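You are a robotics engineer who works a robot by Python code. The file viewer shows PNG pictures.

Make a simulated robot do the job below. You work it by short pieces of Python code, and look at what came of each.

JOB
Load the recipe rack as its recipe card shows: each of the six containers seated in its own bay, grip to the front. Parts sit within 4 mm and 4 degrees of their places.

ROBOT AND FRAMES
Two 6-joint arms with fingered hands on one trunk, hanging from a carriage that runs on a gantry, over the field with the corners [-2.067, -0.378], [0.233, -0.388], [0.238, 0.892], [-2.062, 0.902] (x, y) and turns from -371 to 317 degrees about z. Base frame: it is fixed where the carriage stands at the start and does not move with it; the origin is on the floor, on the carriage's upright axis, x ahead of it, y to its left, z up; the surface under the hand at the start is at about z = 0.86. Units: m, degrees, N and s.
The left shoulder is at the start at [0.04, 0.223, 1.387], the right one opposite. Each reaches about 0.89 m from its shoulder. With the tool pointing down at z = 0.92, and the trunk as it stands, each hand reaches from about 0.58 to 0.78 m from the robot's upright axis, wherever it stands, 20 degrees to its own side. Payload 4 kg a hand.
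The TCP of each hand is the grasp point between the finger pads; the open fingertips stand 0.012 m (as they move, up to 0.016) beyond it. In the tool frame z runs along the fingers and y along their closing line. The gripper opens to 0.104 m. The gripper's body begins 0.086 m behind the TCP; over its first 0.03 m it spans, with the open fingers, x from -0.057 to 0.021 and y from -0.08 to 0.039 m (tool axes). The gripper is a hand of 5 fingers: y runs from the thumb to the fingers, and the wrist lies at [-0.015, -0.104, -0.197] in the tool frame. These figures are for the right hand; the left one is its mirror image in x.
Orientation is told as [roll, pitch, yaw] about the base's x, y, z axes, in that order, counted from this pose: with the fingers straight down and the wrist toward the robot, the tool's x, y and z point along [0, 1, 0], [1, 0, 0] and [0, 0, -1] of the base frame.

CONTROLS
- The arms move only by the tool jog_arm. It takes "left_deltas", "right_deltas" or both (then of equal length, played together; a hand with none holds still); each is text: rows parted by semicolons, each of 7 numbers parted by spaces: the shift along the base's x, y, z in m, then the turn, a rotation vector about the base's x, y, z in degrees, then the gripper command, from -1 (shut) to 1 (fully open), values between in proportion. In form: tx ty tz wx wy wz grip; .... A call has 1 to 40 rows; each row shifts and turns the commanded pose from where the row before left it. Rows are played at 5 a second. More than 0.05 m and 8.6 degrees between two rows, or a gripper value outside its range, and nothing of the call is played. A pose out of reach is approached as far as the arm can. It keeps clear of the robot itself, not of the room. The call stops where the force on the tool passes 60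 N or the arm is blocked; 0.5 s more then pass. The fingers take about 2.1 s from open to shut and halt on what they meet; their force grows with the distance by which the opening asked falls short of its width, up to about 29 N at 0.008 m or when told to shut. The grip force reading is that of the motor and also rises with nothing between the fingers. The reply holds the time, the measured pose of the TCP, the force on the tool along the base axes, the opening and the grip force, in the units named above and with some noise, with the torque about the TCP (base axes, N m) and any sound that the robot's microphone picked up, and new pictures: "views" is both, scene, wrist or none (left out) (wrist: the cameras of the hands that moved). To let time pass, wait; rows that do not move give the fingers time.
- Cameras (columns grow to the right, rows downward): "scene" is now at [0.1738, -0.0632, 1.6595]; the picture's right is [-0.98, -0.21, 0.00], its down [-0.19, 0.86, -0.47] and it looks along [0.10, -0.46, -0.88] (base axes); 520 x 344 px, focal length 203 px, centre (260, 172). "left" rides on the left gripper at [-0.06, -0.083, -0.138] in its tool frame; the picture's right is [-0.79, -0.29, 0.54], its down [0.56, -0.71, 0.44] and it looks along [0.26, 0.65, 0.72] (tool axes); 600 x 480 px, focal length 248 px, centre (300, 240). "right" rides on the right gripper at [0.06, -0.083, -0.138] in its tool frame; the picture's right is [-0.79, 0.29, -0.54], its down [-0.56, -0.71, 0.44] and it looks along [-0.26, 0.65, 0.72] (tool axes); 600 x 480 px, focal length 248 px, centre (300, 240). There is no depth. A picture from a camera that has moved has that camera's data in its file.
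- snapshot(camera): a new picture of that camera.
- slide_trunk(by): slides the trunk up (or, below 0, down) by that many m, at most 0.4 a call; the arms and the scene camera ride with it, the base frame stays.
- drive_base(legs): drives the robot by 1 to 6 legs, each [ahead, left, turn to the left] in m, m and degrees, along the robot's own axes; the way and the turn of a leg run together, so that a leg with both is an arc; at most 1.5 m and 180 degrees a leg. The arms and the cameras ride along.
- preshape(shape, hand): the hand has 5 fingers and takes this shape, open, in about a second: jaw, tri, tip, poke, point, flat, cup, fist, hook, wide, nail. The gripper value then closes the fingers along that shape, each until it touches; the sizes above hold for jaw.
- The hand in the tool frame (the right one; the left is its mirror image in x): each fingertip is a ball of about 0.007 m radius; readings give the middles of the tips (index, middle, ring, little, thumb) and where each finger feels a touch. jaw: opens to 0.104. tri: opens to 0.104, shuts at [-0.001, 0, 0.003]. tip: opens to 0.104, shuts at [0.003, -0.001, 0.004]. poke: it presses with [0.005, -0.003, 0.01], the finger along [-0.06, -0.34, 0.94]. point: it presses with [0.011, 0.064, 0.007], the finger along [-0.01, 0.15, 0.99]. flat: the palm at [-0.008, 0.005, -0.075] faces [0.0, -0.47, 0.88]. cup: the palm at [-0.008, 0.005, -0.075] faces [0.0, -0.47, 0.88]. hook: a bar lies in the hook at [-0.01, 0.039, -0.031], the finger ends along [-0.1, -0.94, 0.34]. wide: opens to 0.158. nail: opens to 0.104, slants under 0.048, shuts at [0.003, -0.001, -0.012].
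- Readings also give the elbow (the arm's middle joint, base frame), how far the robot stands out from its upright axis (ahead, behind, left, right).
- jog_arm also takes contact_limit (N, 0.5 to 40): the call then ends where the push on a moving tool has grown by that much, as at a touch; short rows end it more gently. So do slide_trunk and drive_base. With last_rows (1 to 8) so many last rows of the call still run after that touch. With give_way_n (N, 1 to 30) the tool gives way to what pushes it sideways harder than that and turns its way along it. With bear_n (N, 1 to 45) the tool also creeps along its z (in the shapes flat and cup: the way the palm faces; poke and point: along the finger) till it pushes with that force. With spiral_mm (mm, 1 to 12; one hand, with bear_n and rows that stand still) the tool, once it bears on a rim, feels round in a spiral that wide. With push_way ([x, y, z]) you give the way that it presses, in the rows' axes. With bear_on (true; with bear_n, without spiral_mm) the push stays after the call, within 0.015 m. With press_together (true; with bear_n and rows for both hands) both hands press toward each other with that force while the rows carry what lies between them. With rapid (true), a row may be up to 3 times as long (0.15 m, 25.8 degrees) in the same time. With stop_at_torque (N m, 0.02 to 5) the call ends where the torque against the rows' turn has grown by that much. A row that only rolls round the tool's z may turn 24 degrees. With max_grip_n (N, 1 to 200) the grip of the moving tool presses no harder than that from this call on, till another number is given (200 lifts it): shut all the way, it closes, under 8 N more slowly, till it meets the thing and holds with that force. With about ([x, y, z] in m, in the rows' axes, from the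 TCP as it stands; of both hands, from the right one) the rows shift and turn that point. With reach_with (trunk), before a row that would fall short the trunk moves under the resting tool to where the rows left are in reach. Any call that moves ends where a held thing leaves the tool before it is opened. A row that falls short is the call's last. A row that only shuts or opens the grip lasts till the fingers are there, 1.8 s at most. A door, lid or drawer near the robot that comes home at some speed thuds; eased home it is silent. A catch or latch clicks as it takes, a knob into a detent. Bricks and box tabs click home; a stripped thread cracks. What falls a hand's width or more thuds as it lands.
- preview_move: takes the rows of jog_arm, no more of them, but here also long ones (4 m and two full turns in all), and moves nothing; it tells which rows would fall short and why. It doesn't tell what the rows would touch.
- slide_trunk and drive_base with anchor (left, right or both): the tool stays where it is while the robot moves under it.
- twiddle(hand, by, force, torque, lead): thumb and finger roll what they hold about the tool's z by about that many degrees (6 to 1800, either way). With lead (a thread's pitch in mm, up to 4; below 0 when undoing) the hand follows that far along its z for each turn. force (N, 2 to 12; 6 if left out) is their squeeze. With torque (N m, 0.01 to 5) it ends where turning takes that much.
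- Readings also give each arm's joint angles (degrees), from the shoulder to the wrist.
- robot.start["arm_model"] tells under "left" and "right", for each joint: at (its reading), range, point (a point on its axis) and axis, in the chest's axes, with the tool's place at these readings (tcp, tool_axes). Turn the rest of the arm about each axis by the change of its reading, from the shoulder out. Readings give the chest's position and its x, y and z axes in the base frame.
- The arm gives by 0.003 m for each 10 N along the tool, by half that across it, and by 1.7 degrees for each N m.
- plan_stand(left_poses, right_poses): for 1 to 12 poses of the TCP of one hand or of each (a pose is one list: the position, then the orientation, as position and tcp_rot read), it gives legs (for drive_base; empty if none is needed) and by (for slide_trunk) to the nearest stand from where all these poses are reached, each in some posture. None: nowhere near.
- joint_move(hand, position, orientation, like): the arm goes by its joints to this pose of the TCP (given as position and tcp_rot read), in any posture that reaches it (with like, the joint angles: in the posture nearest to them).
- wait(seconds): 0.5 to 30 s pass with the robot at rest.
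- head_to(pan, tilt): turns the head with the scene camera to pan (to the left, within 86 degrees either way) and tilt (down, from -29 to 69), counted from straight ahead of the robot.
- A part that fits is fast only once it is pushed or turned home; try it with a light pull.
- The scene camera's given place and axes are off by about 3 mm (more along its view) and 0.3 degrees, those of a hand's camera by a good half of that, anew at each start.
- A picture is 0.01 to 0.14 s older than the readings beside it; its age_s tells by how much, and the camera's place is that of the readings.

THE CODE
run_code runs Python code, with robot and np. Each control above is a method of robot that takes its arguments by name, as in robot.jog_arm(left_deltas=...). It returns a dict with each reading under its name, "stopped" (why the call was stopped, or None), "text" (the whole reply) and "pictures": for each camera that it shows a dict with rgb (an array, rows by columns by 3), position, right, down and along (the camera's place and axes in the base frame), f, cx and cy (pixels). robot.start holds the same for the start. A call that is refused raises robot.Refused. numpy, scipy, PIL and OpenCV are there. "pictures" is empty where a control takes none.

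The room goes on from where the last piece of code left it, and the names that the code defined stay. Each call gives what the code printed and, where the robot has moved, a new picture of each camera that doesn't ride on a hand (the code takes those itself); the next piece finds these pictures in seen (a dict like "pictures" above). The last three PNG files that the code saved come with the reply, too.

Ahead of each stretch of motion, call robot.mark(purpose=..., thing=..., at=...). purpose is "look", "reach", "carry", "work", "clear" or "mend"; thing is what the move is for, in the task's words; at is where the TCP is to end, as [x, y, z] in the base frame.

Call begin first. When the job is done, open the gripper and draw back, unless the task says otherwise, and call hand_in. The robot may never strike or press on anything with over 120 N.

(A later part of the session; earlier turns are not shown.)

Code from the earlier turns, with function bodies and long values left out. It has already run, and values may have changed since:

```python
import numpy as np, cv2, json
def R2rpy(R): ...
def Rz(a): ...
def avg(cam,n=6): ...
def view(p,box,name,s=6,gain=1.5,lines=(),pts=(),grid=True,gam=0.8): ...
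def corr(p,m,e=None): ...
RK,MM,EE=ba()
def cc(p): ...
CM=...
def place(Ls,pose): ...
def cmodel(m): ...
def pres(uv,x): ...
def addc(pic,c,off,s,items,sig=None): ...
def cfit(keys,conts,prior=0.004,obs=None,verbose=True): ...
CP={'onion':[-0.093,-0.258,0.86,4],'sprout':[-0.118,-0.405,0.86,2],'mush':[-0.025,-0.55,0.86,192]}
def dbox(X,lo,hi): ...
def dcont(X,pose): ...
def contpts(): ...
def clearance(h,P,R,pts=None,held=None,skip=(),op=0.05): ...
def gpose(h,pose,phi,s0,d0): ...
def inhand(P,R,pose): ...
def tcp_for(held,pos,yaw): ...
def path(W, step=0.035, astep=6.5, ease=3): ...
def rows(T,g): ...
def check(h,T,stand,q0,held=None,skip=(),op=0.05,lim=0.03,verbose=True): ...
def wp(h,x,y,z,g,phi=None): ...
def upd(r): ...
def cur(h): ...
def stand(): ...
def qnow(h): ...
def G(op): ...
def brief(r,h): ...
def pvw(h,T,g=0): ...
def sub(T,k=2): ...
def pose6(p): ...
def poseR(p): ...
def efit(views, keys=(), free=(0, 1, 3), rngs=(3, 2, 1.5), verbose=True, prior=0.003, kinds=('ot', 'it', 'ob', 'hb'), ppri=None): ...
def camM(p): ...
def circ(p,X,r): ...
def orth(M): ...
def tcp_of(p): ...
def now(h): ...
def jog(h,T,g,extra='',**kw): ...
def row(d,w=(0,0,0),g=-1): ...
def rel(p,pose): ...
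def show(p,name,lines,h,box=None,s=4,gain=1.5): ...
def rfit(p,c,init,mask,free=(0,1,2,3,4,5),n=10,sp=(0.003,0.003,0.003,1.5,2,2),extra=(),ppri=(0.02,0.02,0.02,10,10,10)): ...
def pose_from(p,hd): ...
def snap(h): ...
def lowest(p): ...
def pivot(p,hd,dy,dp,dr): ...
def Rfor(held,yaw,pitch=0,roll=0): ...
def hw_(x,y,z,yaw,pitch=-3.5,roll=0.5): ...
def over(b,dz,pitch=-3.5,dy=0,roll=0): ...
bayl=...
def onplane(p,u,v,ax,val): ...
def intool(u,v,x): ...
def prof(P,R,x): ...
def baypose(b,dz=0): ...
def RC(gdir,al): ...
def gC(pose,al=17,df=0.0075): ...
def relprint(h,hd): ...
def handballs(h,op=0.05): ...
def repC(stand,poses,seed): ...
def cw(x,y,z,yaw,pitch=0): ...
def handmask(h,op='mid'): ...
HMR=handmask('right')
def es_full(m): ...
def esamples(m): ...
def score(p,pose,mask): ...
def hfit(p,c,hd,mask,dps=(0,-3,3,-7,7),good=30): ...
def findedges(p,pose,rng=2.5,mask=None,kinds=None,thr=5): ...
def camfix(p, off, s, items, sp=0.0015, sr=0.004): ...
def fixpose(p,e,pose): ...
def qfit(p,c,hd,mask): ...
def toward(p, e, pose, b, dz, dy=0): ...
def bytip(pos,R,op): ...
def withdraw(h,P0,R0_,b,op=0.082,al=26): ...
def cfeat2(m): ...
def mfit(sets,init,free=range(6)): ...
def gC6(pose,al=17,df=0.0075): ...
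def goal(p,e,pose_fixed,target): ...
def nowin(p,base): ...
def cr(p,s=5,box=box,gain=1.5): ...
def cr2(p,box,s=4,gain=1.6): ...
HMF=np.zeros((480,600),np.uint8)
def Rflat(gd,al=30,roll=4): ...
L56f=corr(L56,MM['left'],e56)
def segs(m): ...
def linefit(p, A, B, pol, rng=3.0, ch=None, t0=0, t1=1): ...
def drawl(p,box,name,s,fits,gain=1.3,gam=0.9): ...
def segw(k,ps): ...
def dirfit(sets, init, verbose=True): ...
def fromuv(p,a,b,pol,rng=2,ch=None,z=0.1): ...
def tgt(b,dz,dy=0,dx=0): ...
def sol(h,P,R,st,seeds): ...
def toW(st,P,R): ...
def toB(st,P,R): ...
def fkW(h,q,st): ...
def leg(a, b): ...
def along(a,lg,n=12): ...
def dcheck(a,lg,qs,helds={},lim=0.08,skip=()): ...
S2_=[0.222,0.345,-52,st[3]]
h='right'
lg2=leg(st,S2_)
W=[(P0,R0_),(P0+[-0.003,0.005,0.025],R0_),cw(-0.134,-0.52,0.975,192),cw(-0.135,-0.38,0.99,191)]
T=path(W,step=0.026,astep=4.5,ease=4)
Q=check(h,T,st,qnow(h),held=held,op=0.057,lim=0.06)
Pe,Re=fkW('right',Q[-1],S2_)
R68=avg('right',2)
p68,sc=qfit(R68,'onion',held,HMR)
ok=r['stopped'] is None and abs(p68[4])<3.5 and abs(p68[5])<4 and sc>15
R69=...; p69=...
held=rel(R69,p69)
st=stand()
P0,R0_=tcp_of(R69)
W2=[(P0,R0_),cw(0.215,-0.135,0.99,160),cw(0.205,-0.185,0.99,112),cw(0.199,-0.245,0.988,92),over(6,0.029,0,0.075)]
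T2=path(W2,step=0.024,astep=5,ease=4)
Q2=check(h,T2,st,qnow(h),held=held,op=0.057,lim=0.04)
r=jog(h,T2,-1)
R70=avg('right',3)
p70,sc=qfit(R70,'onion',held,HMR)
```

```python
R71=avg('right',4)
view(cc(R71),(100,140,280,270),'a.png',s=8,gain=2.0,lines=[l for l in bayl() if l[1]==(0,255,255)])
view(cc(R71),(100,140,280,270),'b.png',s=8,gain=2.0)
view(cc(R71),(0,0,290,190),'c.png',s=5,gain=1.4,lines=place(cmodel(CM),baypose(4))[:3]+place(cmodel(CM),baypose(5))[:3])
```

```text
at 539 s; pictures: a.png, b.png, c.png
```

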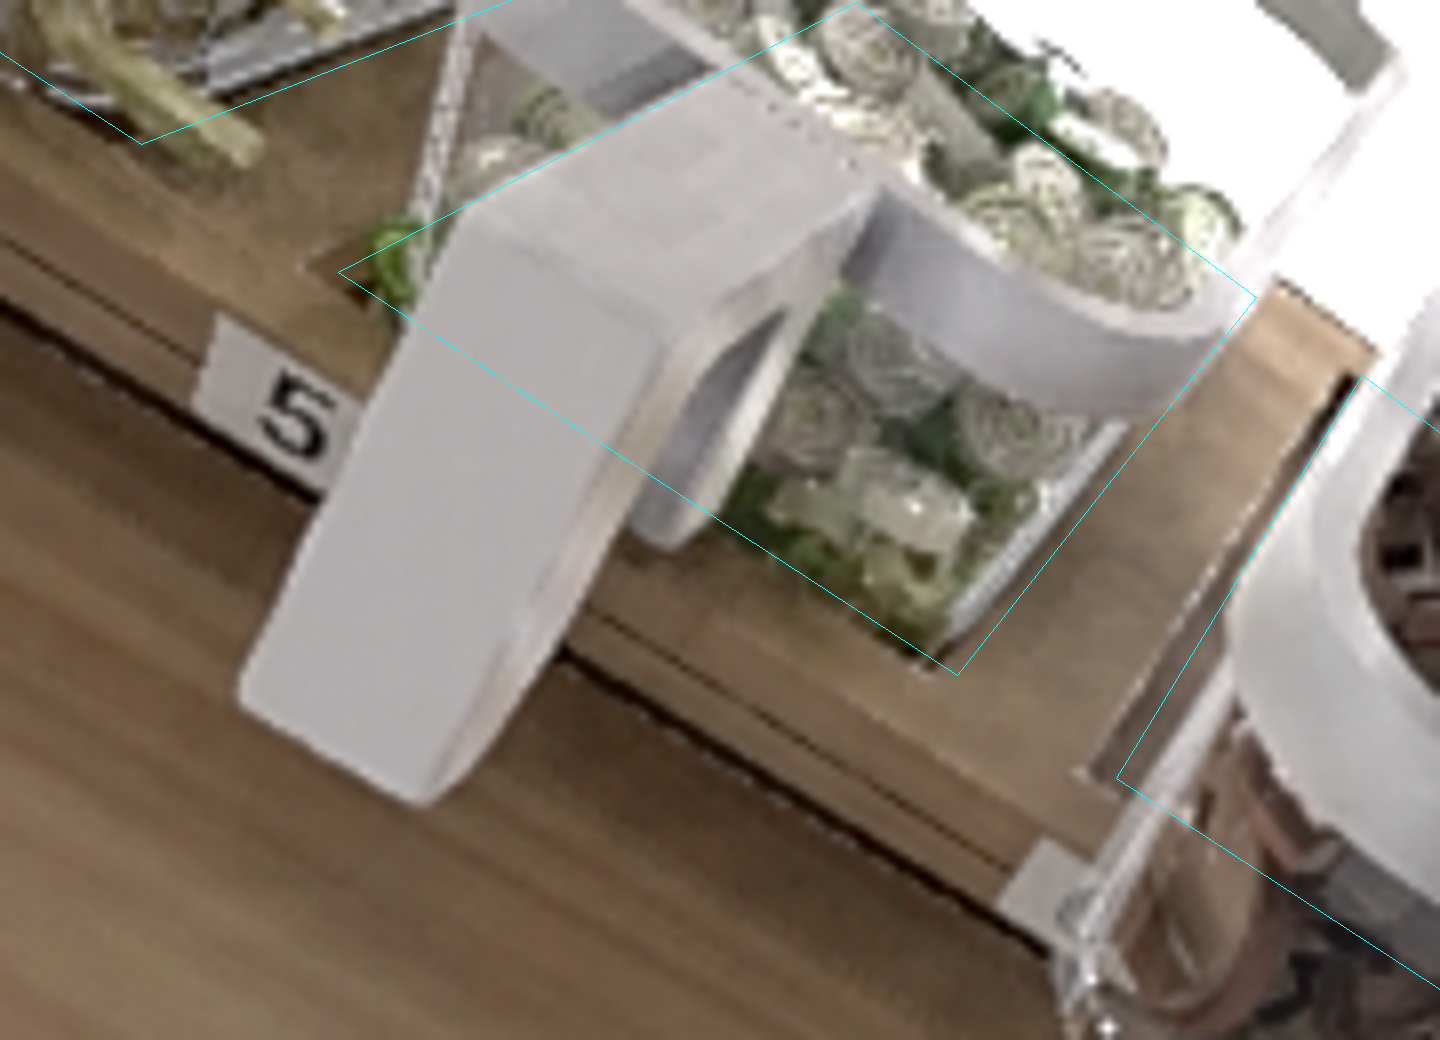

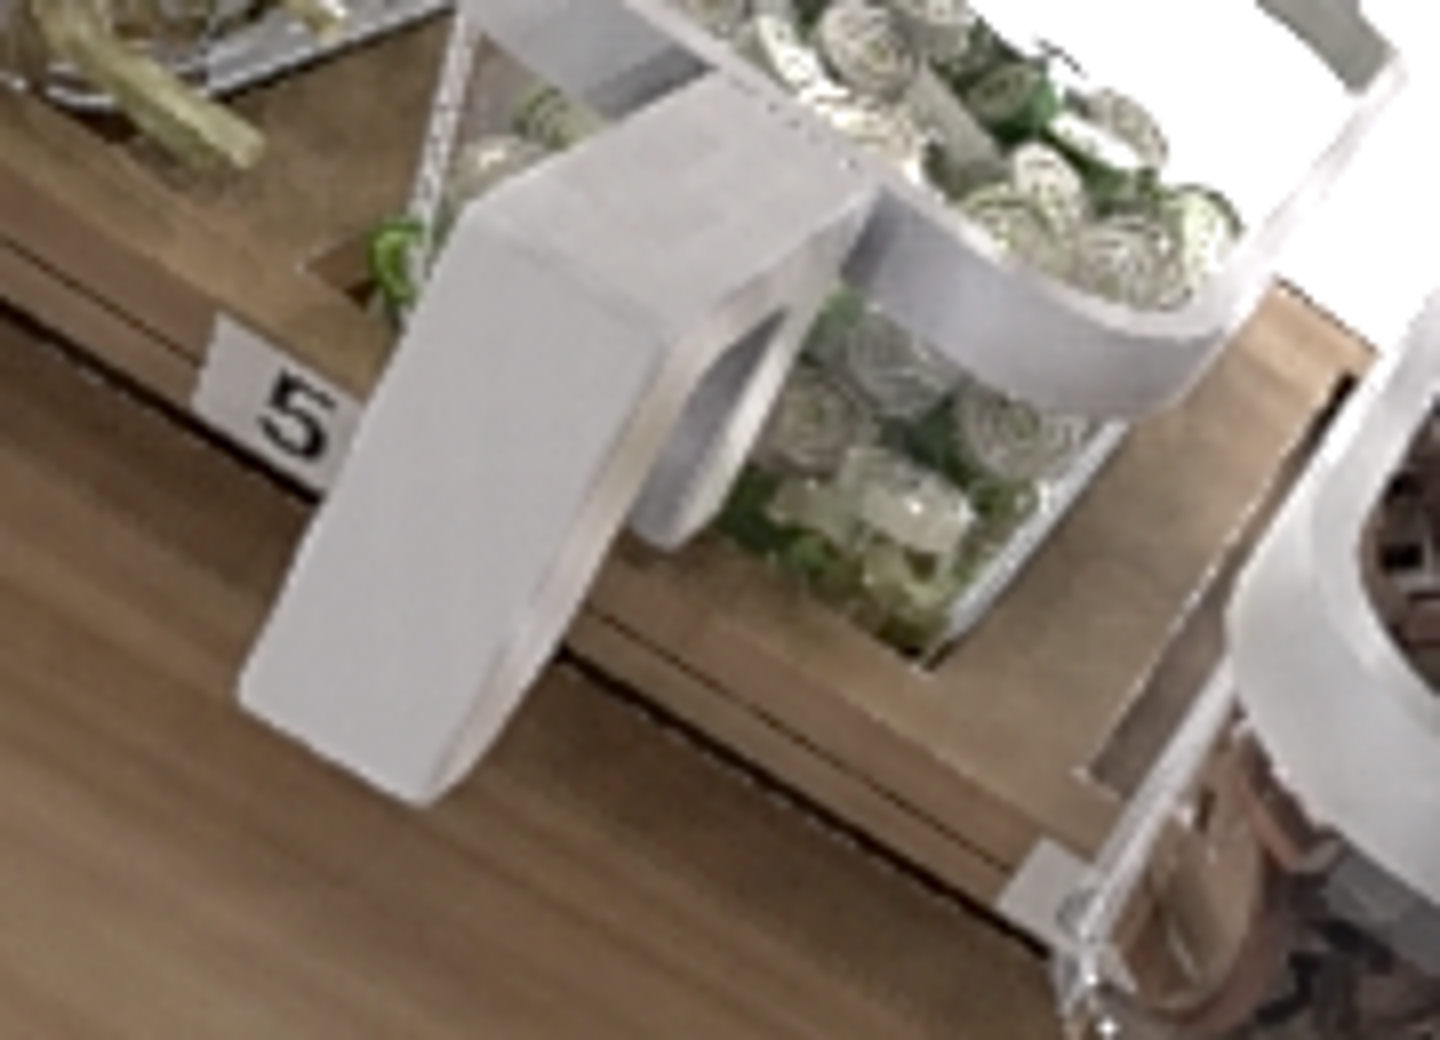

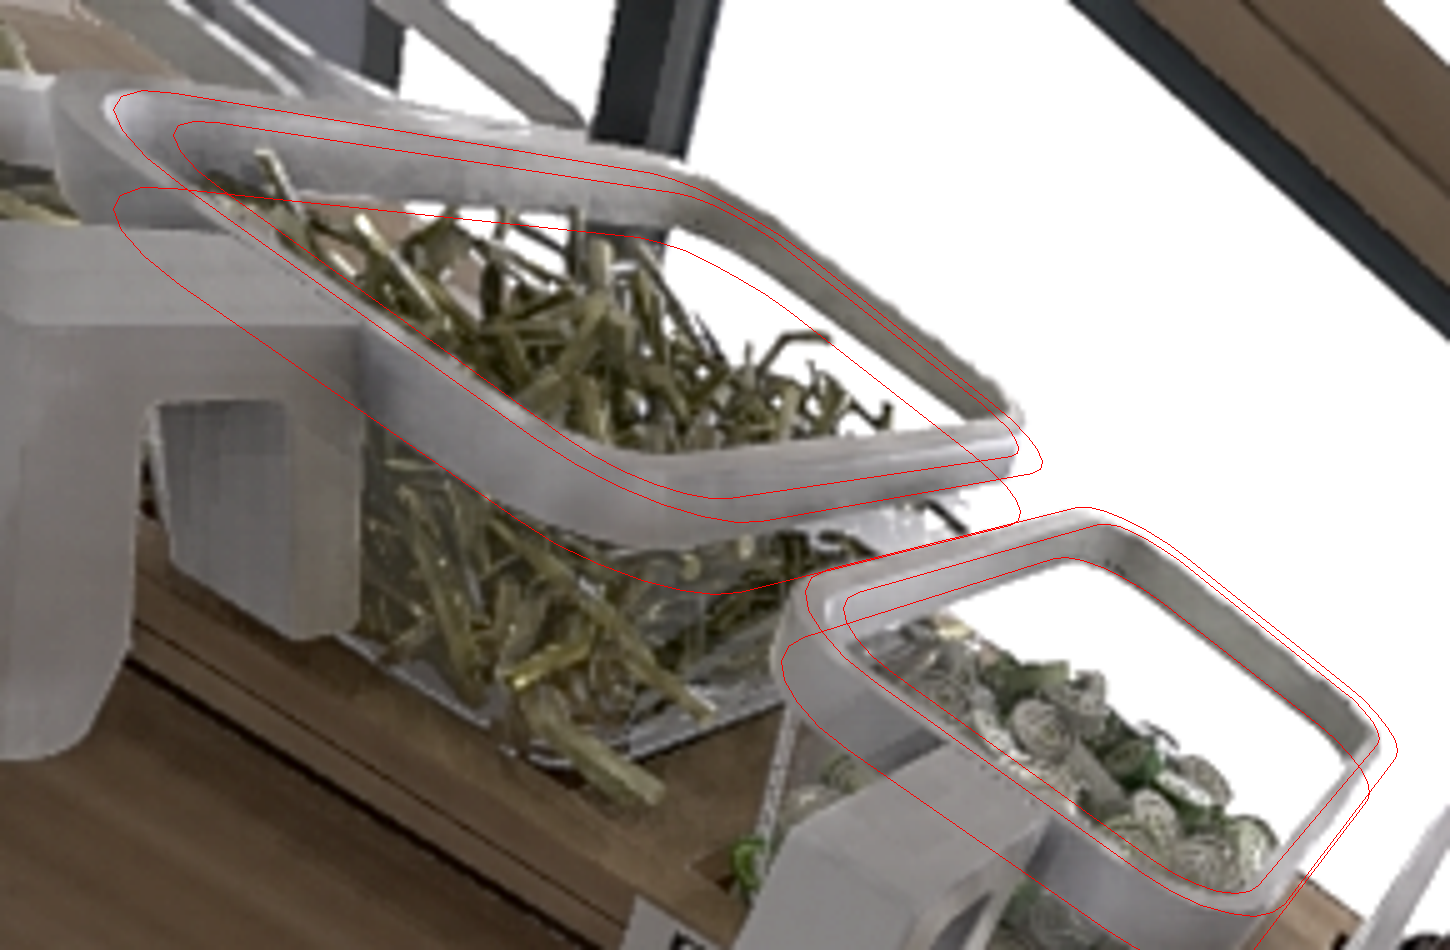

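```python
e71=camfix(R71,(100,140),8,[(5,'fl',311,267),(5,'fr',930,666),(6,'fl',1089,773),(6,'bl',1347,372)])
p71,sc=qfit(R71,'onion',rel(R70,p70),HMR)
hm=rel(R71,p71); pf=fixpose(R71,e71,p71); print(pf)
pf[3]=0.5*(pf[3]+fixpose(R71,e71,pose_from(R71,held))[3]); pf[4]*=0.5; print(pf)
W=[tcp_of(R71),goal(R71,e71,pf,tgt(6,0.022,0.028)),goal(R71,e71,pf,tgt(6,0.0155,0.0005))]
print(W[-1][0],R2rpy(W[-1][1]))
T=path(W,step=0.018,astep=4,ease=3)
Q=check(h,T,st,qnow(h),held=hm,op=0.057,lim=0.03)
r=jog(h,T,-1)
R72=avg('right',3); p72,sc=qfit(R72,'onion',hm,HMR)
view(cc(R72),(120,170,330,380),'a.png',s=6,gain=1.7,lines=place(cmodel(CM),p72)+bayl())
view(cc(R72),(0,0,290,230),'b.png',s=5,gain=1.4)
```

```text
camfix [-0.0024 -0.0001  0.001 ] [-0.0719  0.128  -0.0933] rms px 0.29
  fit [ 0.1976 -0.4311  0.9285 89.0493  0.6589 -0.2024] score 26
  in hand: s -0.0249 side 0.0009 d 0.0149 | yaw -1.1 pitch 1.9 roll 0.3
[ 0.1944 -0.4312  0.93   88.9575  0.733  -0.0757]
[ 0.1944 -0.4312  0.93   89.301   0.3665 -0.0757]
[ 0.2014 -0.4022  0.9715] [  0.5119 -15.3866 -89.4298]
n 8 margin 38 err 0.0000 qmin [  3.  15.   0.  86. -20. -66.  43.] qmax [ 13.  18.   0. 103. -15. -58.  44.] maxstep 3.0 
    {('cont', 'lowboard'): (0.001, 8), ('cont', 'postR'): (0.02, 0), ('cont', 'onion'): (0.017, 8), ('hand', 'postR'): (0.014, 8), ('hand', 'upboard'): (0.013, 8)}
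stopped None | t 545.4 {'position': [0.2023, -0.4032, 0.9722], 'tcp_rot': [0.7, -15.2, -89.7], 'contact_force': [-0.1, 0.2, -2.4], 'wrist_torque': [0.22, -0.02, 0.01], 'opening': 0.0485, 'grip_force': 23.6, 'shape': 'jaw', 'fingertips': [[0.009, 0.0339, 0.0034], [-0.0112, 0.0352, 0.0033], [-0.0295, 0.0352, 0.0008], [-0.049, 0.0285, -0.0128], [0.0006, -0.0334, 0.0032]], 'touch': [[0.0098, 0.0299, 0.0028], [-0.0109, 0.0299, 0.0027], [-0.0287, 0.0316, 0.0001], None, [-0.0006, -0.0295, 0.0049]], 'joint angles': [13.5, 17.8, 0.0, 86.5, -15.3, -58.5, 43.5], "joints allow a turn about the tool's z of": [130.0, -150.0]}
["right joints allow a turn about the tool's z of: [130.0, -150.0]"]
  at [ 0.2013 -0.4009  0.971 ] [  0.6227 -15.1748 -89.6789] off [-0.0001  0.0013 -0.0004] [ 0.2126 -0.1053 -0.2199]
  fit [ 0.2018 -0.5049  0.9117 89.4653  0.6343 -1.0085] score 25
  in hand: s -0.0246 side 0.0004 d 0.0138 | yaw -1.0 pitch 2.5 roll -0.4
at 548 s; pictures: scene, a.png, b.png
```

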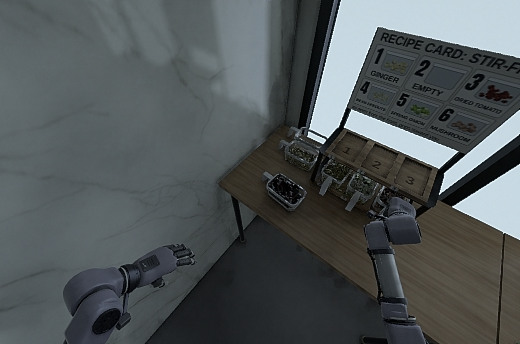

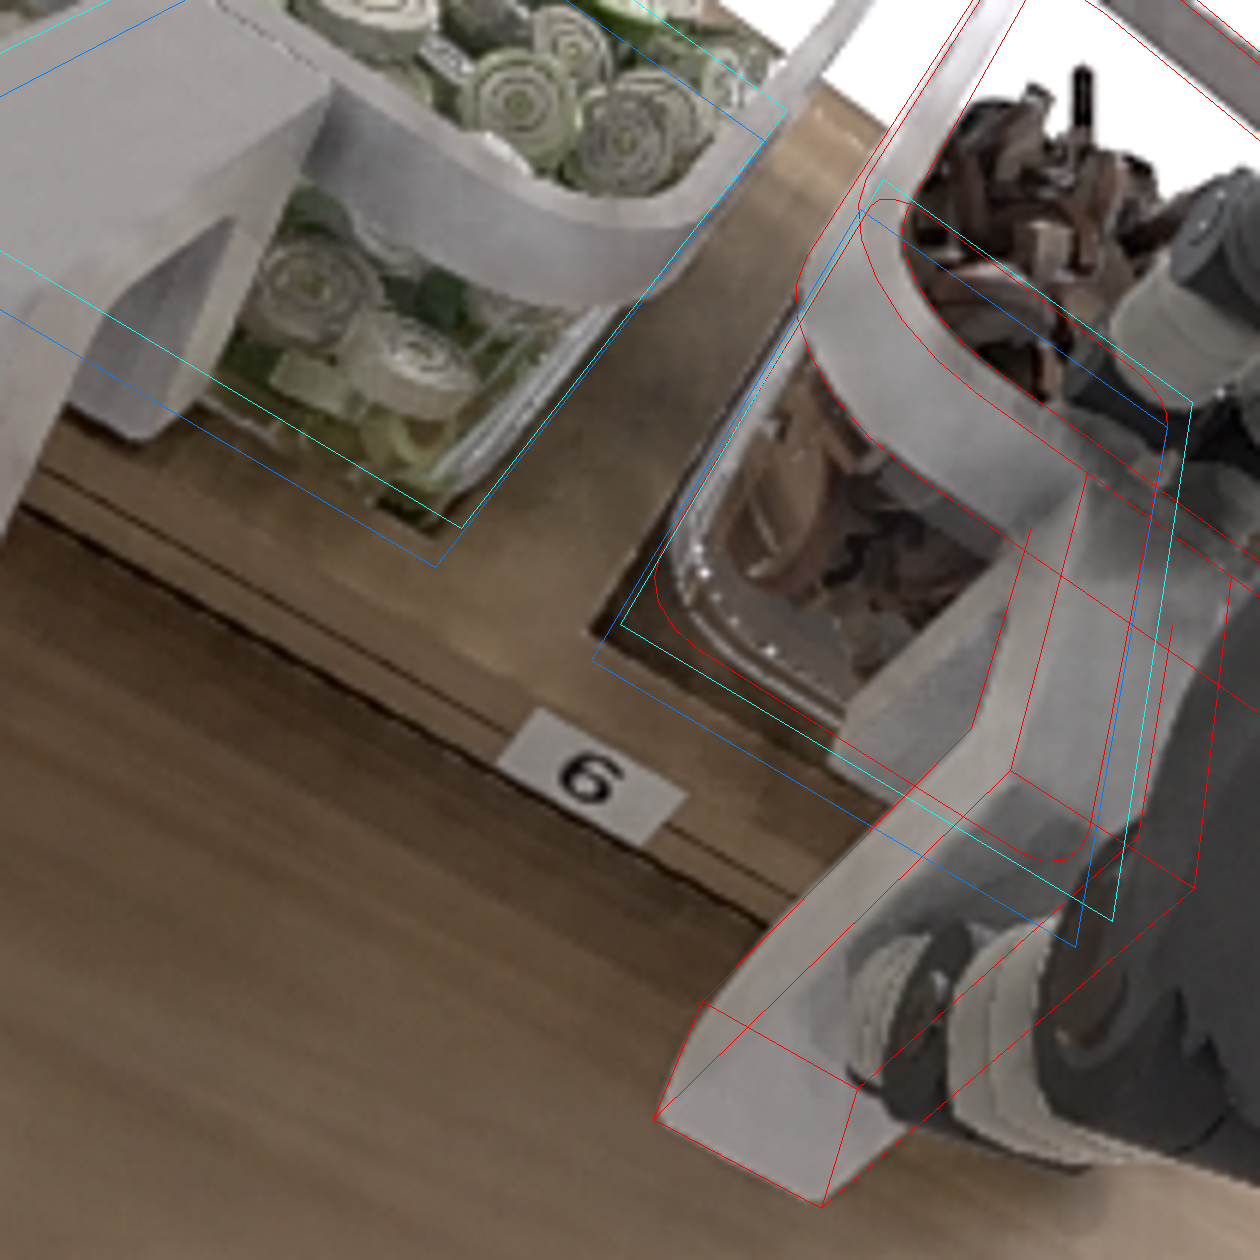

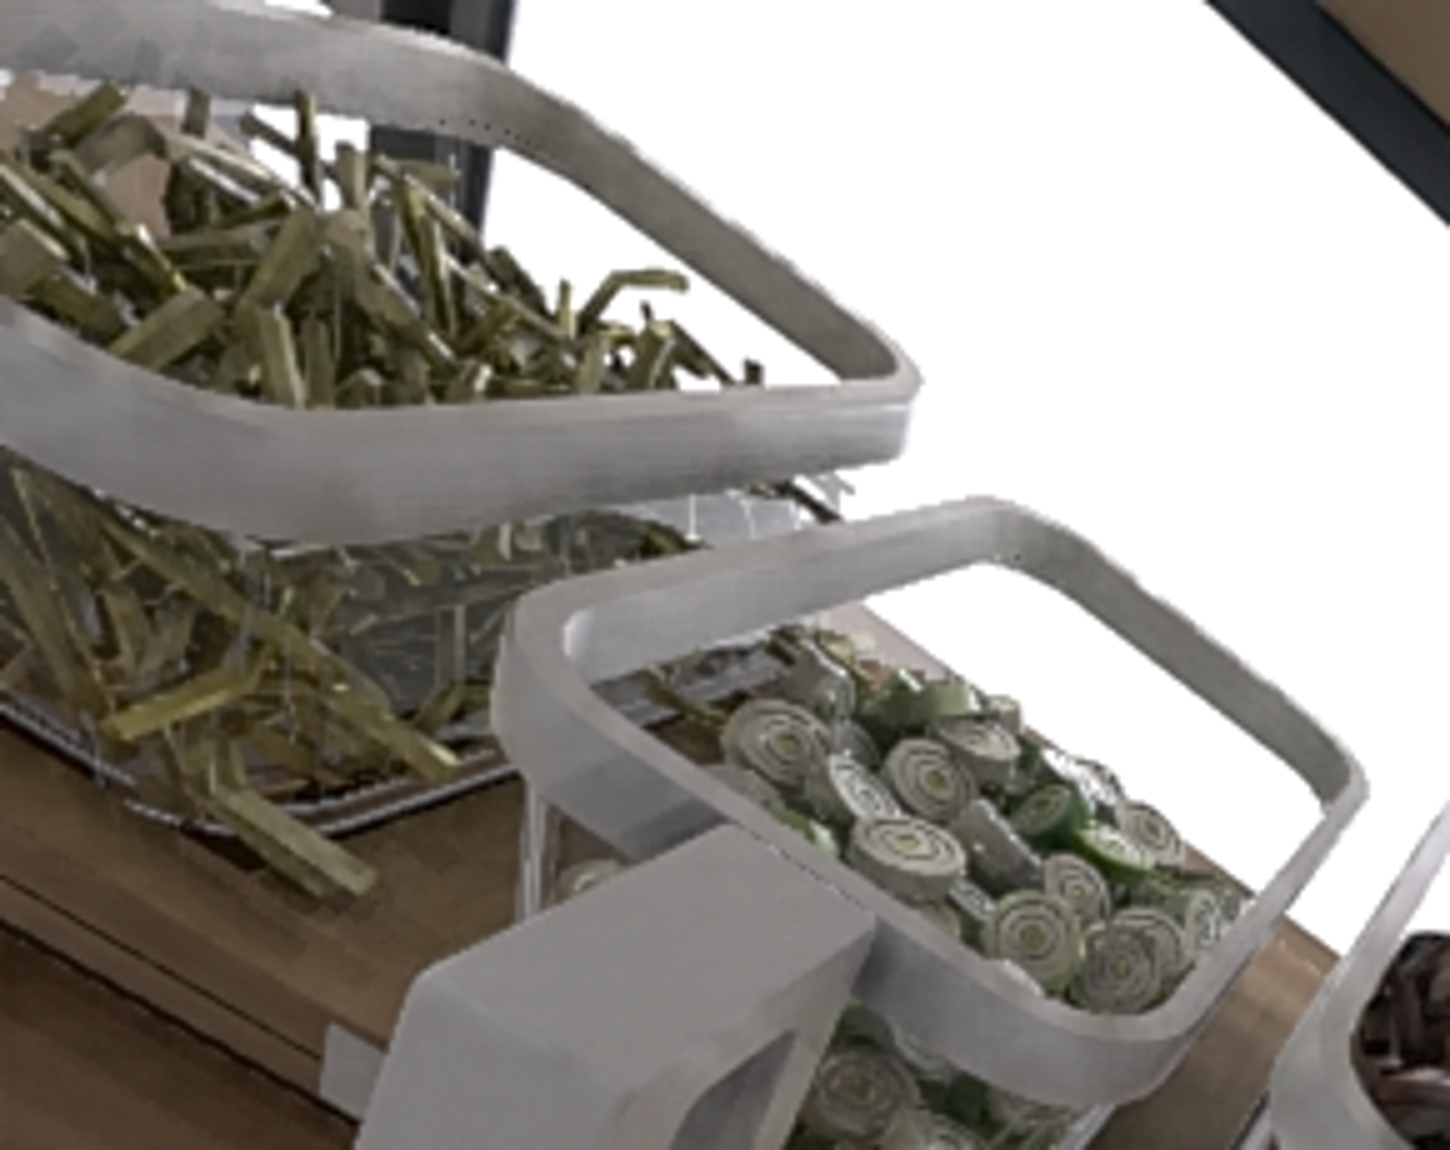

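```python
rs=[row([0,0.0001,-0.003])]*4+[row([0,0,-0.0015])]*2
r=upd(robot.jog_arm(right_deltas='; '.join(rs),contact_limit=5)); brief(r,h)
R73=avg('right',2); p73,sc=qfit(R73,'onion',rel(R72,p72),HMR)
view(cc(R73),(120,150,330,380),'a.png',s=5,gain=1.7,lines=place(cmodel(CM),p73)+bayl())
```

```text
stopped None | t 554.4 {'position': [0.2011, -0.402, 0.9569], 'tcp_rot': [0.8, -15.4, -89.7], 'contact_force': [-0.2, 0.0, -2.6], 'wrist_torque': [0.18, 0.01, -0.03], 'opening': 0.0485, 'grip_force': 23.3, 'shape': 'jaw', 'fingertips': [[0.0089, 0.0351, 0.0039], [-0.0112, 0.0352, 0.0033], [-0.0285, 0.0357, 0.0004], [-0.049, 0.0285, -0.0128], [0.0018, -0.0335, 0.0032]], 'touch': [[0.0094, 0.0301, 0.0028], [-0.0108, 0.0303, 0.0028], [-0.0285, 0.031, -0.001], [-0.046, 0.0309, -0.0066], [-0.0003, -0.0307, 0.0052]], 'joint angles': [13.1, 17.3, 0.0, 84.2, -16.5, -56.0, 44.6], "joints allow a turn about the tool's z of": [120.0, -140.0]}
["right joints allow a turn about the tool's z of: [120.0, -140.0]"]
  fit [ 0.2013 -0.5051  0.8981 89.6281  0.9116 -0.8202] score 25
  in hand: s -0.0246 side 0.0004 d 0.0138 | yaw -0.9 pitch 2.6 roll -0.3
at 556 s; pictures: scene, a.png
```

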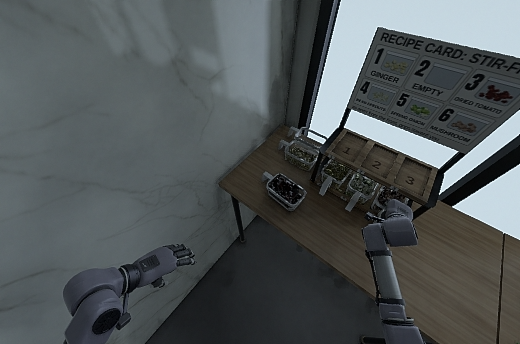

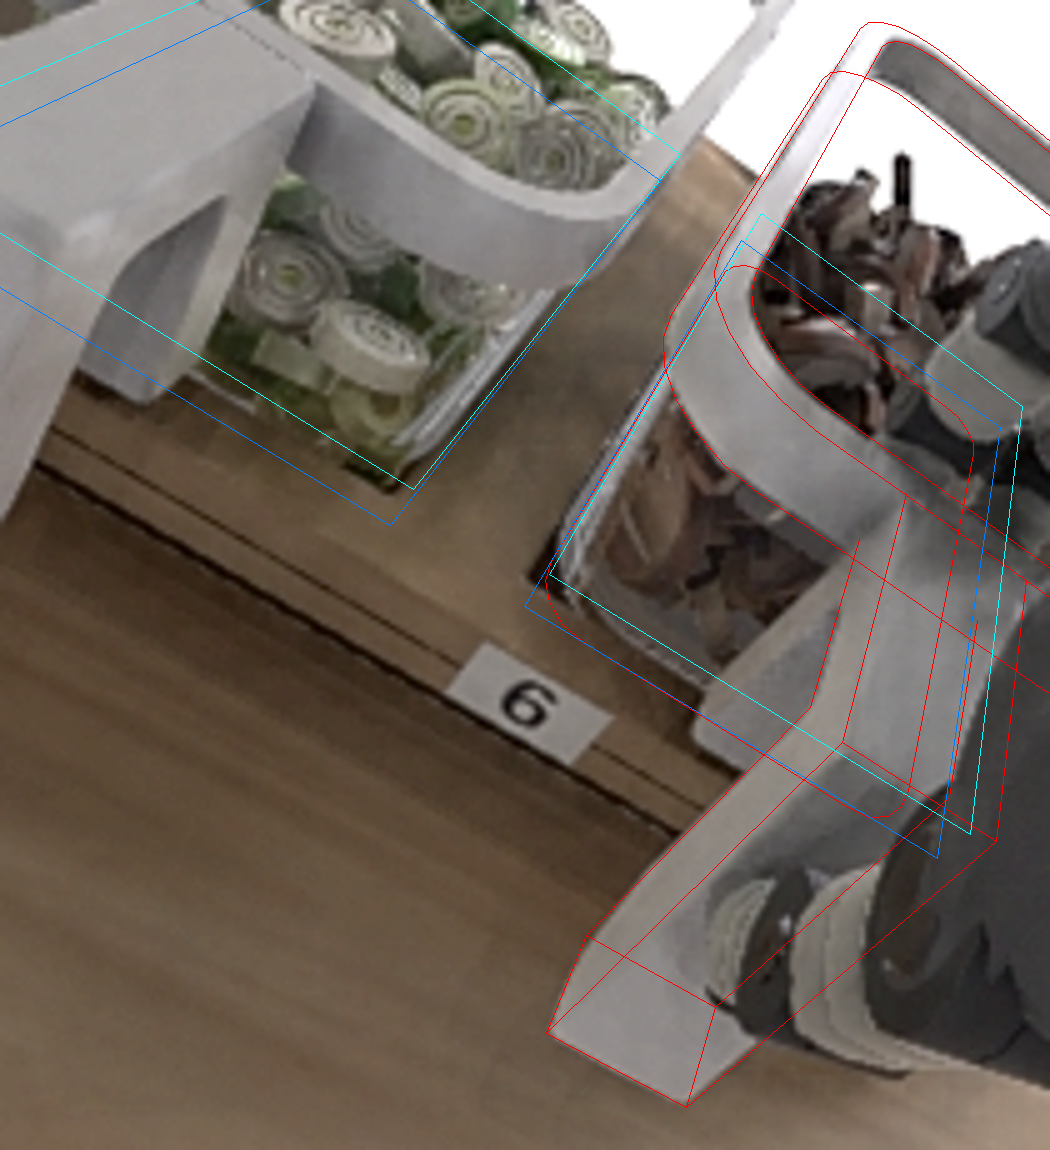

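```python
r=upd(robot.jog_arm(right_deltas='; '.join([row([0,0,-0.001])]*3+[row([0,0,0])]*2),contact_limit=4)); brief(r,h)
fz=(r.get('right_mean force') or r['right_contact_force'])[2]
if fz>-1.6:
    robot.mark(purpose='clear',thing='mushroom container',at=[0.2,-0.30,1.02])
    r=upd(robot.jog_arm(right_deltas=row([0,0,0],g=G(0.078)))); brief(r,h)
R74=avg('right',4); p74,sc=qfit(R74,'onion',rel(R73,p73),HMR)
view(cc(R74),(120,150,330,380),'a.png',s=5,gain=1.7,lines=place(cmodel(CM),p74)+bayl())
view(cc(R74),(0,0,290,230),'b.png',s=5,gain=1.4)
```

```text
stopped stopped in row 4 (right hand): the force on the tool changed by as much as was asked; the commanded pose now lies on the row's line, as far along as the tool got | t 561.7 {'position': [0.2021, -0.4019, 0.957], 'tcp_rot': [0.7, -15.4, -89.7], 'contact_force': [0.1, 0.9, -1.0], 'wrist_torque': [0.18, 0.04, -0.03], 'opening': 0.0484, 'grip_force': 23.9, 'shape': 'jaw', 'fingertips': [[0.0094, 0.0343, 0.004], [-0.0112, 0.0352, 0.0033], [-0.0286, 0.0362, 0.0011], [-0.0488, 0.0279, -0.0119], [0.0003, -0.0342, 0.0038]], 'touch': [[0.0095, 0.0302, 0.0033], [-0.0104, 0.0299, 0.0028], [-0.0297, 0.0312, -0.0003], [-0.0474, 0.0307, -0.0071], [0.0004, -0.0293, 0.0052]], 'joint angles': [13.3, 17.1, 0.0, 84.0, -16.8, -56.0, 44.6], "joints allow a turn about the tool's z of": [120.0, -140.0]}
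["right joints allow a turn about the tool's z of: [120.0, -140.0]", "stopped in row 4 (right hand): the force on the tool changed by as much as was asked; the commanded pose now lies on the row's line, as far along as the tool got"]
stopped None | t 563.7 {'position': [0.2022, -0.4019, 0.957], 'tcp_rot': [0.7, -15.4, -89.7], 'contact_force': [-0.5, -0.7, 1.5], 'mean force': [0.22, 0.01, -0.25], 'wrist_torque': [-0.03, -0.02, -0.02], 'opening': 0.0778, 'grip_force': 0.0, 'shape': 'jaw', 'fingertips': [[0.0099, 0.0459, 0.0043], [-0.0097, 0.0473, 0.0043], [-0.0298, 0.0469, 0.0007], [-0.0526, 0.0452, -0.0136], [0.0, -0.0472, 0.0032]], 'joint angles': [13.2, 17.1, 0.0, 84.0, -16.7, -56.0, 44.6], "joints allow a turn about the tool's z of": [120.0, -140.0]}
["right joints allow a turn about the tool's z of: [120.0, -140.0]"]
  fit [ 0.2016 -0.5074  0.8951 90.691  -0.3005  0.0691] score 24
  in hand: s -0.0216 side -0.0018 d 0.0138 | yaw 0.1 pitch 1.5 roll 0.6
at 566 s; pictures: scene, a.png, b.png
```

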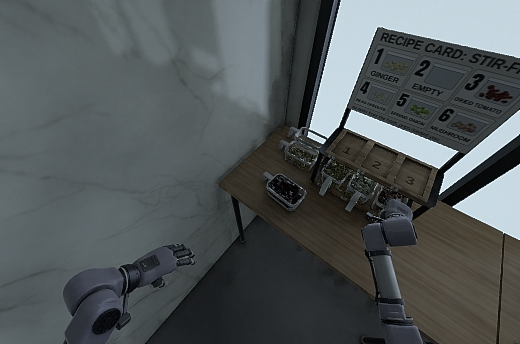

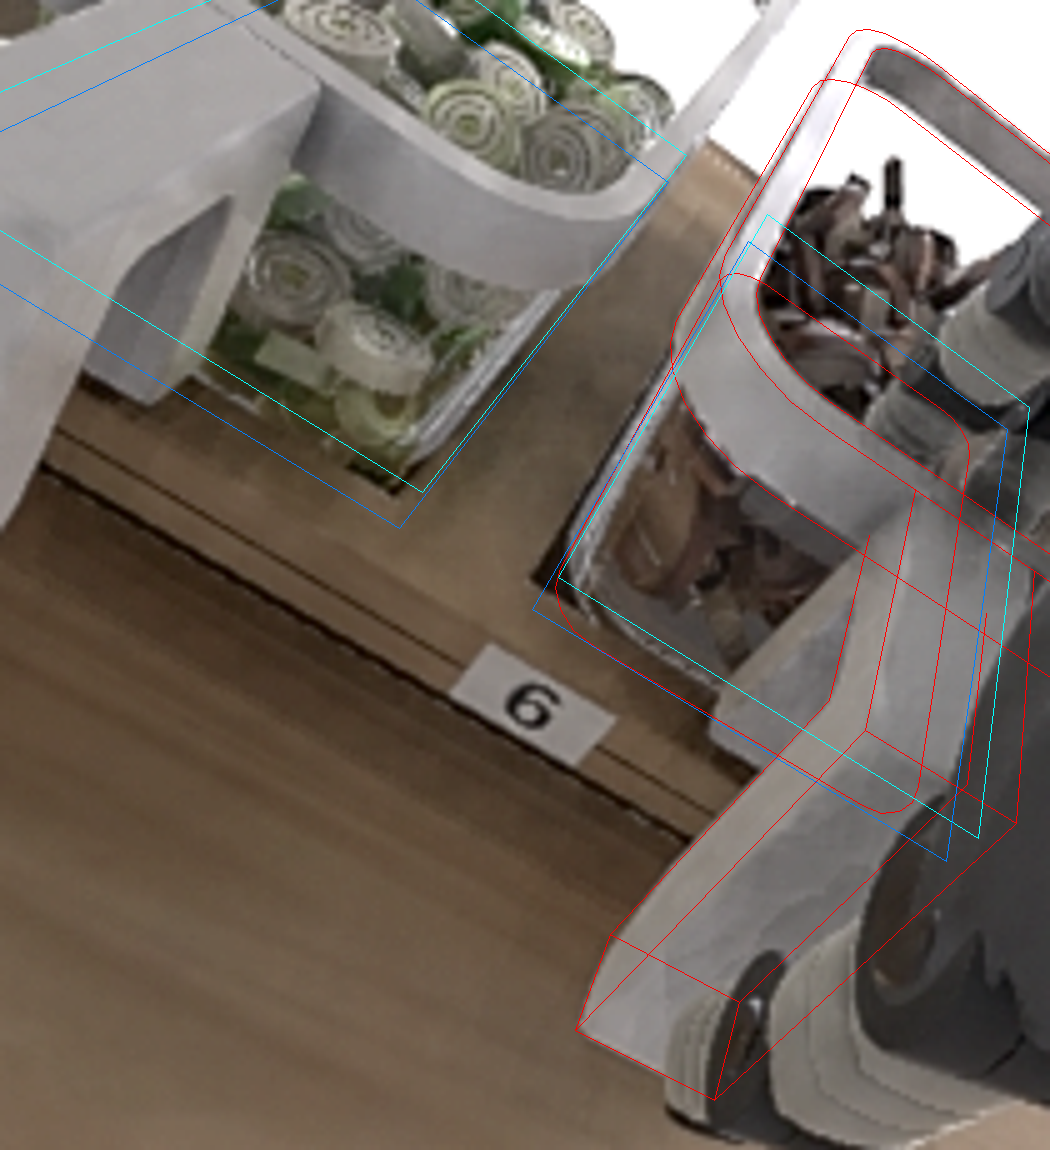

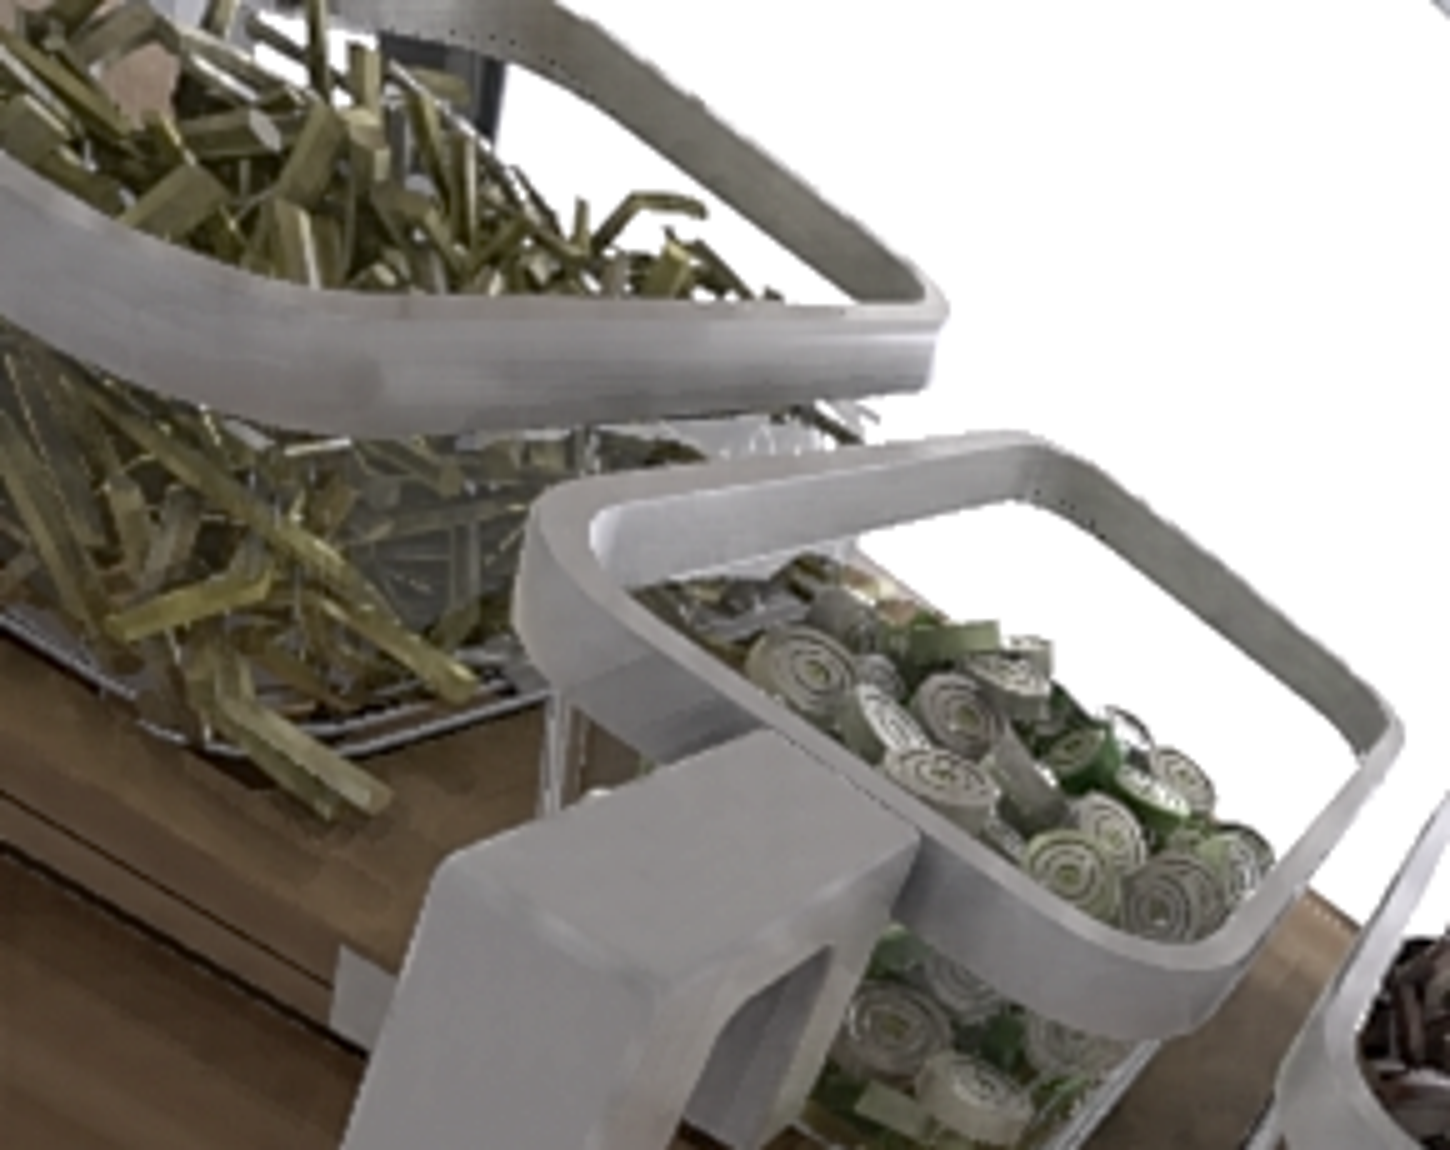

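```python
CP['mush']=baypose(6)
MK=lambda p: nowin(p,HMR)
R71f=corr(R71,MM['right'],e71)
e74=camfix(R74,(120,150),5,[(5,'fr',394,492),(6,'fl',531,582)]); R74f=corr(R74,MM['right'],e74)
e72=camfix(R72,(120,170),6,[(5,'fr',428,535),(6,'fl',592,632)]); R72f=corr(R72,MM['right'],e72)
res={}
for nm,pc in (('71',R71f),('72',R72f),('74',R74f)):
    print(nm)
    a=rfit(pc,'onion',baypose(5),HMR,n=4,sp=(0.002,0.002,0.001,1,1,1)); b=rfit(pc,'sprout',[0.430,-0.505,0.9025,89,2,2.3],HMR,n=4,sp=(0.002,0.002,0.001,1,1,1)); res[nm]=(a,b)
    print('   diff',np.round(b-a-[0.1166,-0.0003,0,0,0,0],4))
a=rfit(R71f,'onion',res['71'][0],HMR,n=3,extra=[(R72f,'onion',HMR),(R74f,'onion',HMR)],sp=(0.001,0.001,0.001,.5,.5,.5))
b=rfit(R71f,'sprout',res['71'][1],HMR,n=3,extra=[(R72f,'sprout',HMR),(R74f,'sprout',HMR),(L56f,'sprout',HMF)],sp=(0.001,0.001,0.001,.5,.5,.5))
view(R71f,(0,0,290,240),'a.png',s=5,gain=1.4,lines=place(cmodel(CM),a)+place(cmodel(CM),b))
view(R74f,(0,0,290,230),'b.png',s=5,gain=1.4,lines=place(cmodel(CM),a)+place(cmodel(CM),b))
```

```text
camfix [-0.0026 -0.0015  0.0012] [-0.1664  0.2021 -0.1145] rms px 0.35
  camfix [-0.0021 -0.0018  0.0012] [-0.1983  0.1417 -0.1334] rms px 0.18
71
  fit onion [ 0.3147 -0.5085  0.8966 90.2736 -0.0974 -0.0424] score 62
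  fit sprout [ 0.4346 -0.5125  0.9001 88.1045  2.3334  2.7274] score 46
   diff [ 0.0032 -0.0037  0.0035 -2.1691  2.4308  2.7697]
72
  fit onion [ 0.3139 -0.5092  0.896  90.0478  0.0391  0.0957] score 62
  fit sprout [ 0.4345 -0.5144  0.8991 87.168   2.7916  2.5076] score 29
   diff [ 0.0039 -0.0049  0.0031 -2.8798  2.7525  2.4118]
74
  fit onion [ 0.3142 -0.509   0.8965 90.1692  0.0627  0.06  ] score 60
  fit sprout [ 0.4281 -0.5034  0.9034 89.3401  1.7647  3.0909] score 24
   diff [-0.0027  0.0059  0.0069 -0.8292  1.702   3.0309]
  fit onion [ 0.3143 -0.5093  0.8962 90.1167  0.0609  0.0177] score 155
  fit sprout [ 0.4318 -0.5088  0.9016 88.3968  2.0385  2.6744] score 112
at 566 s; pictures: a.png, b.png
```

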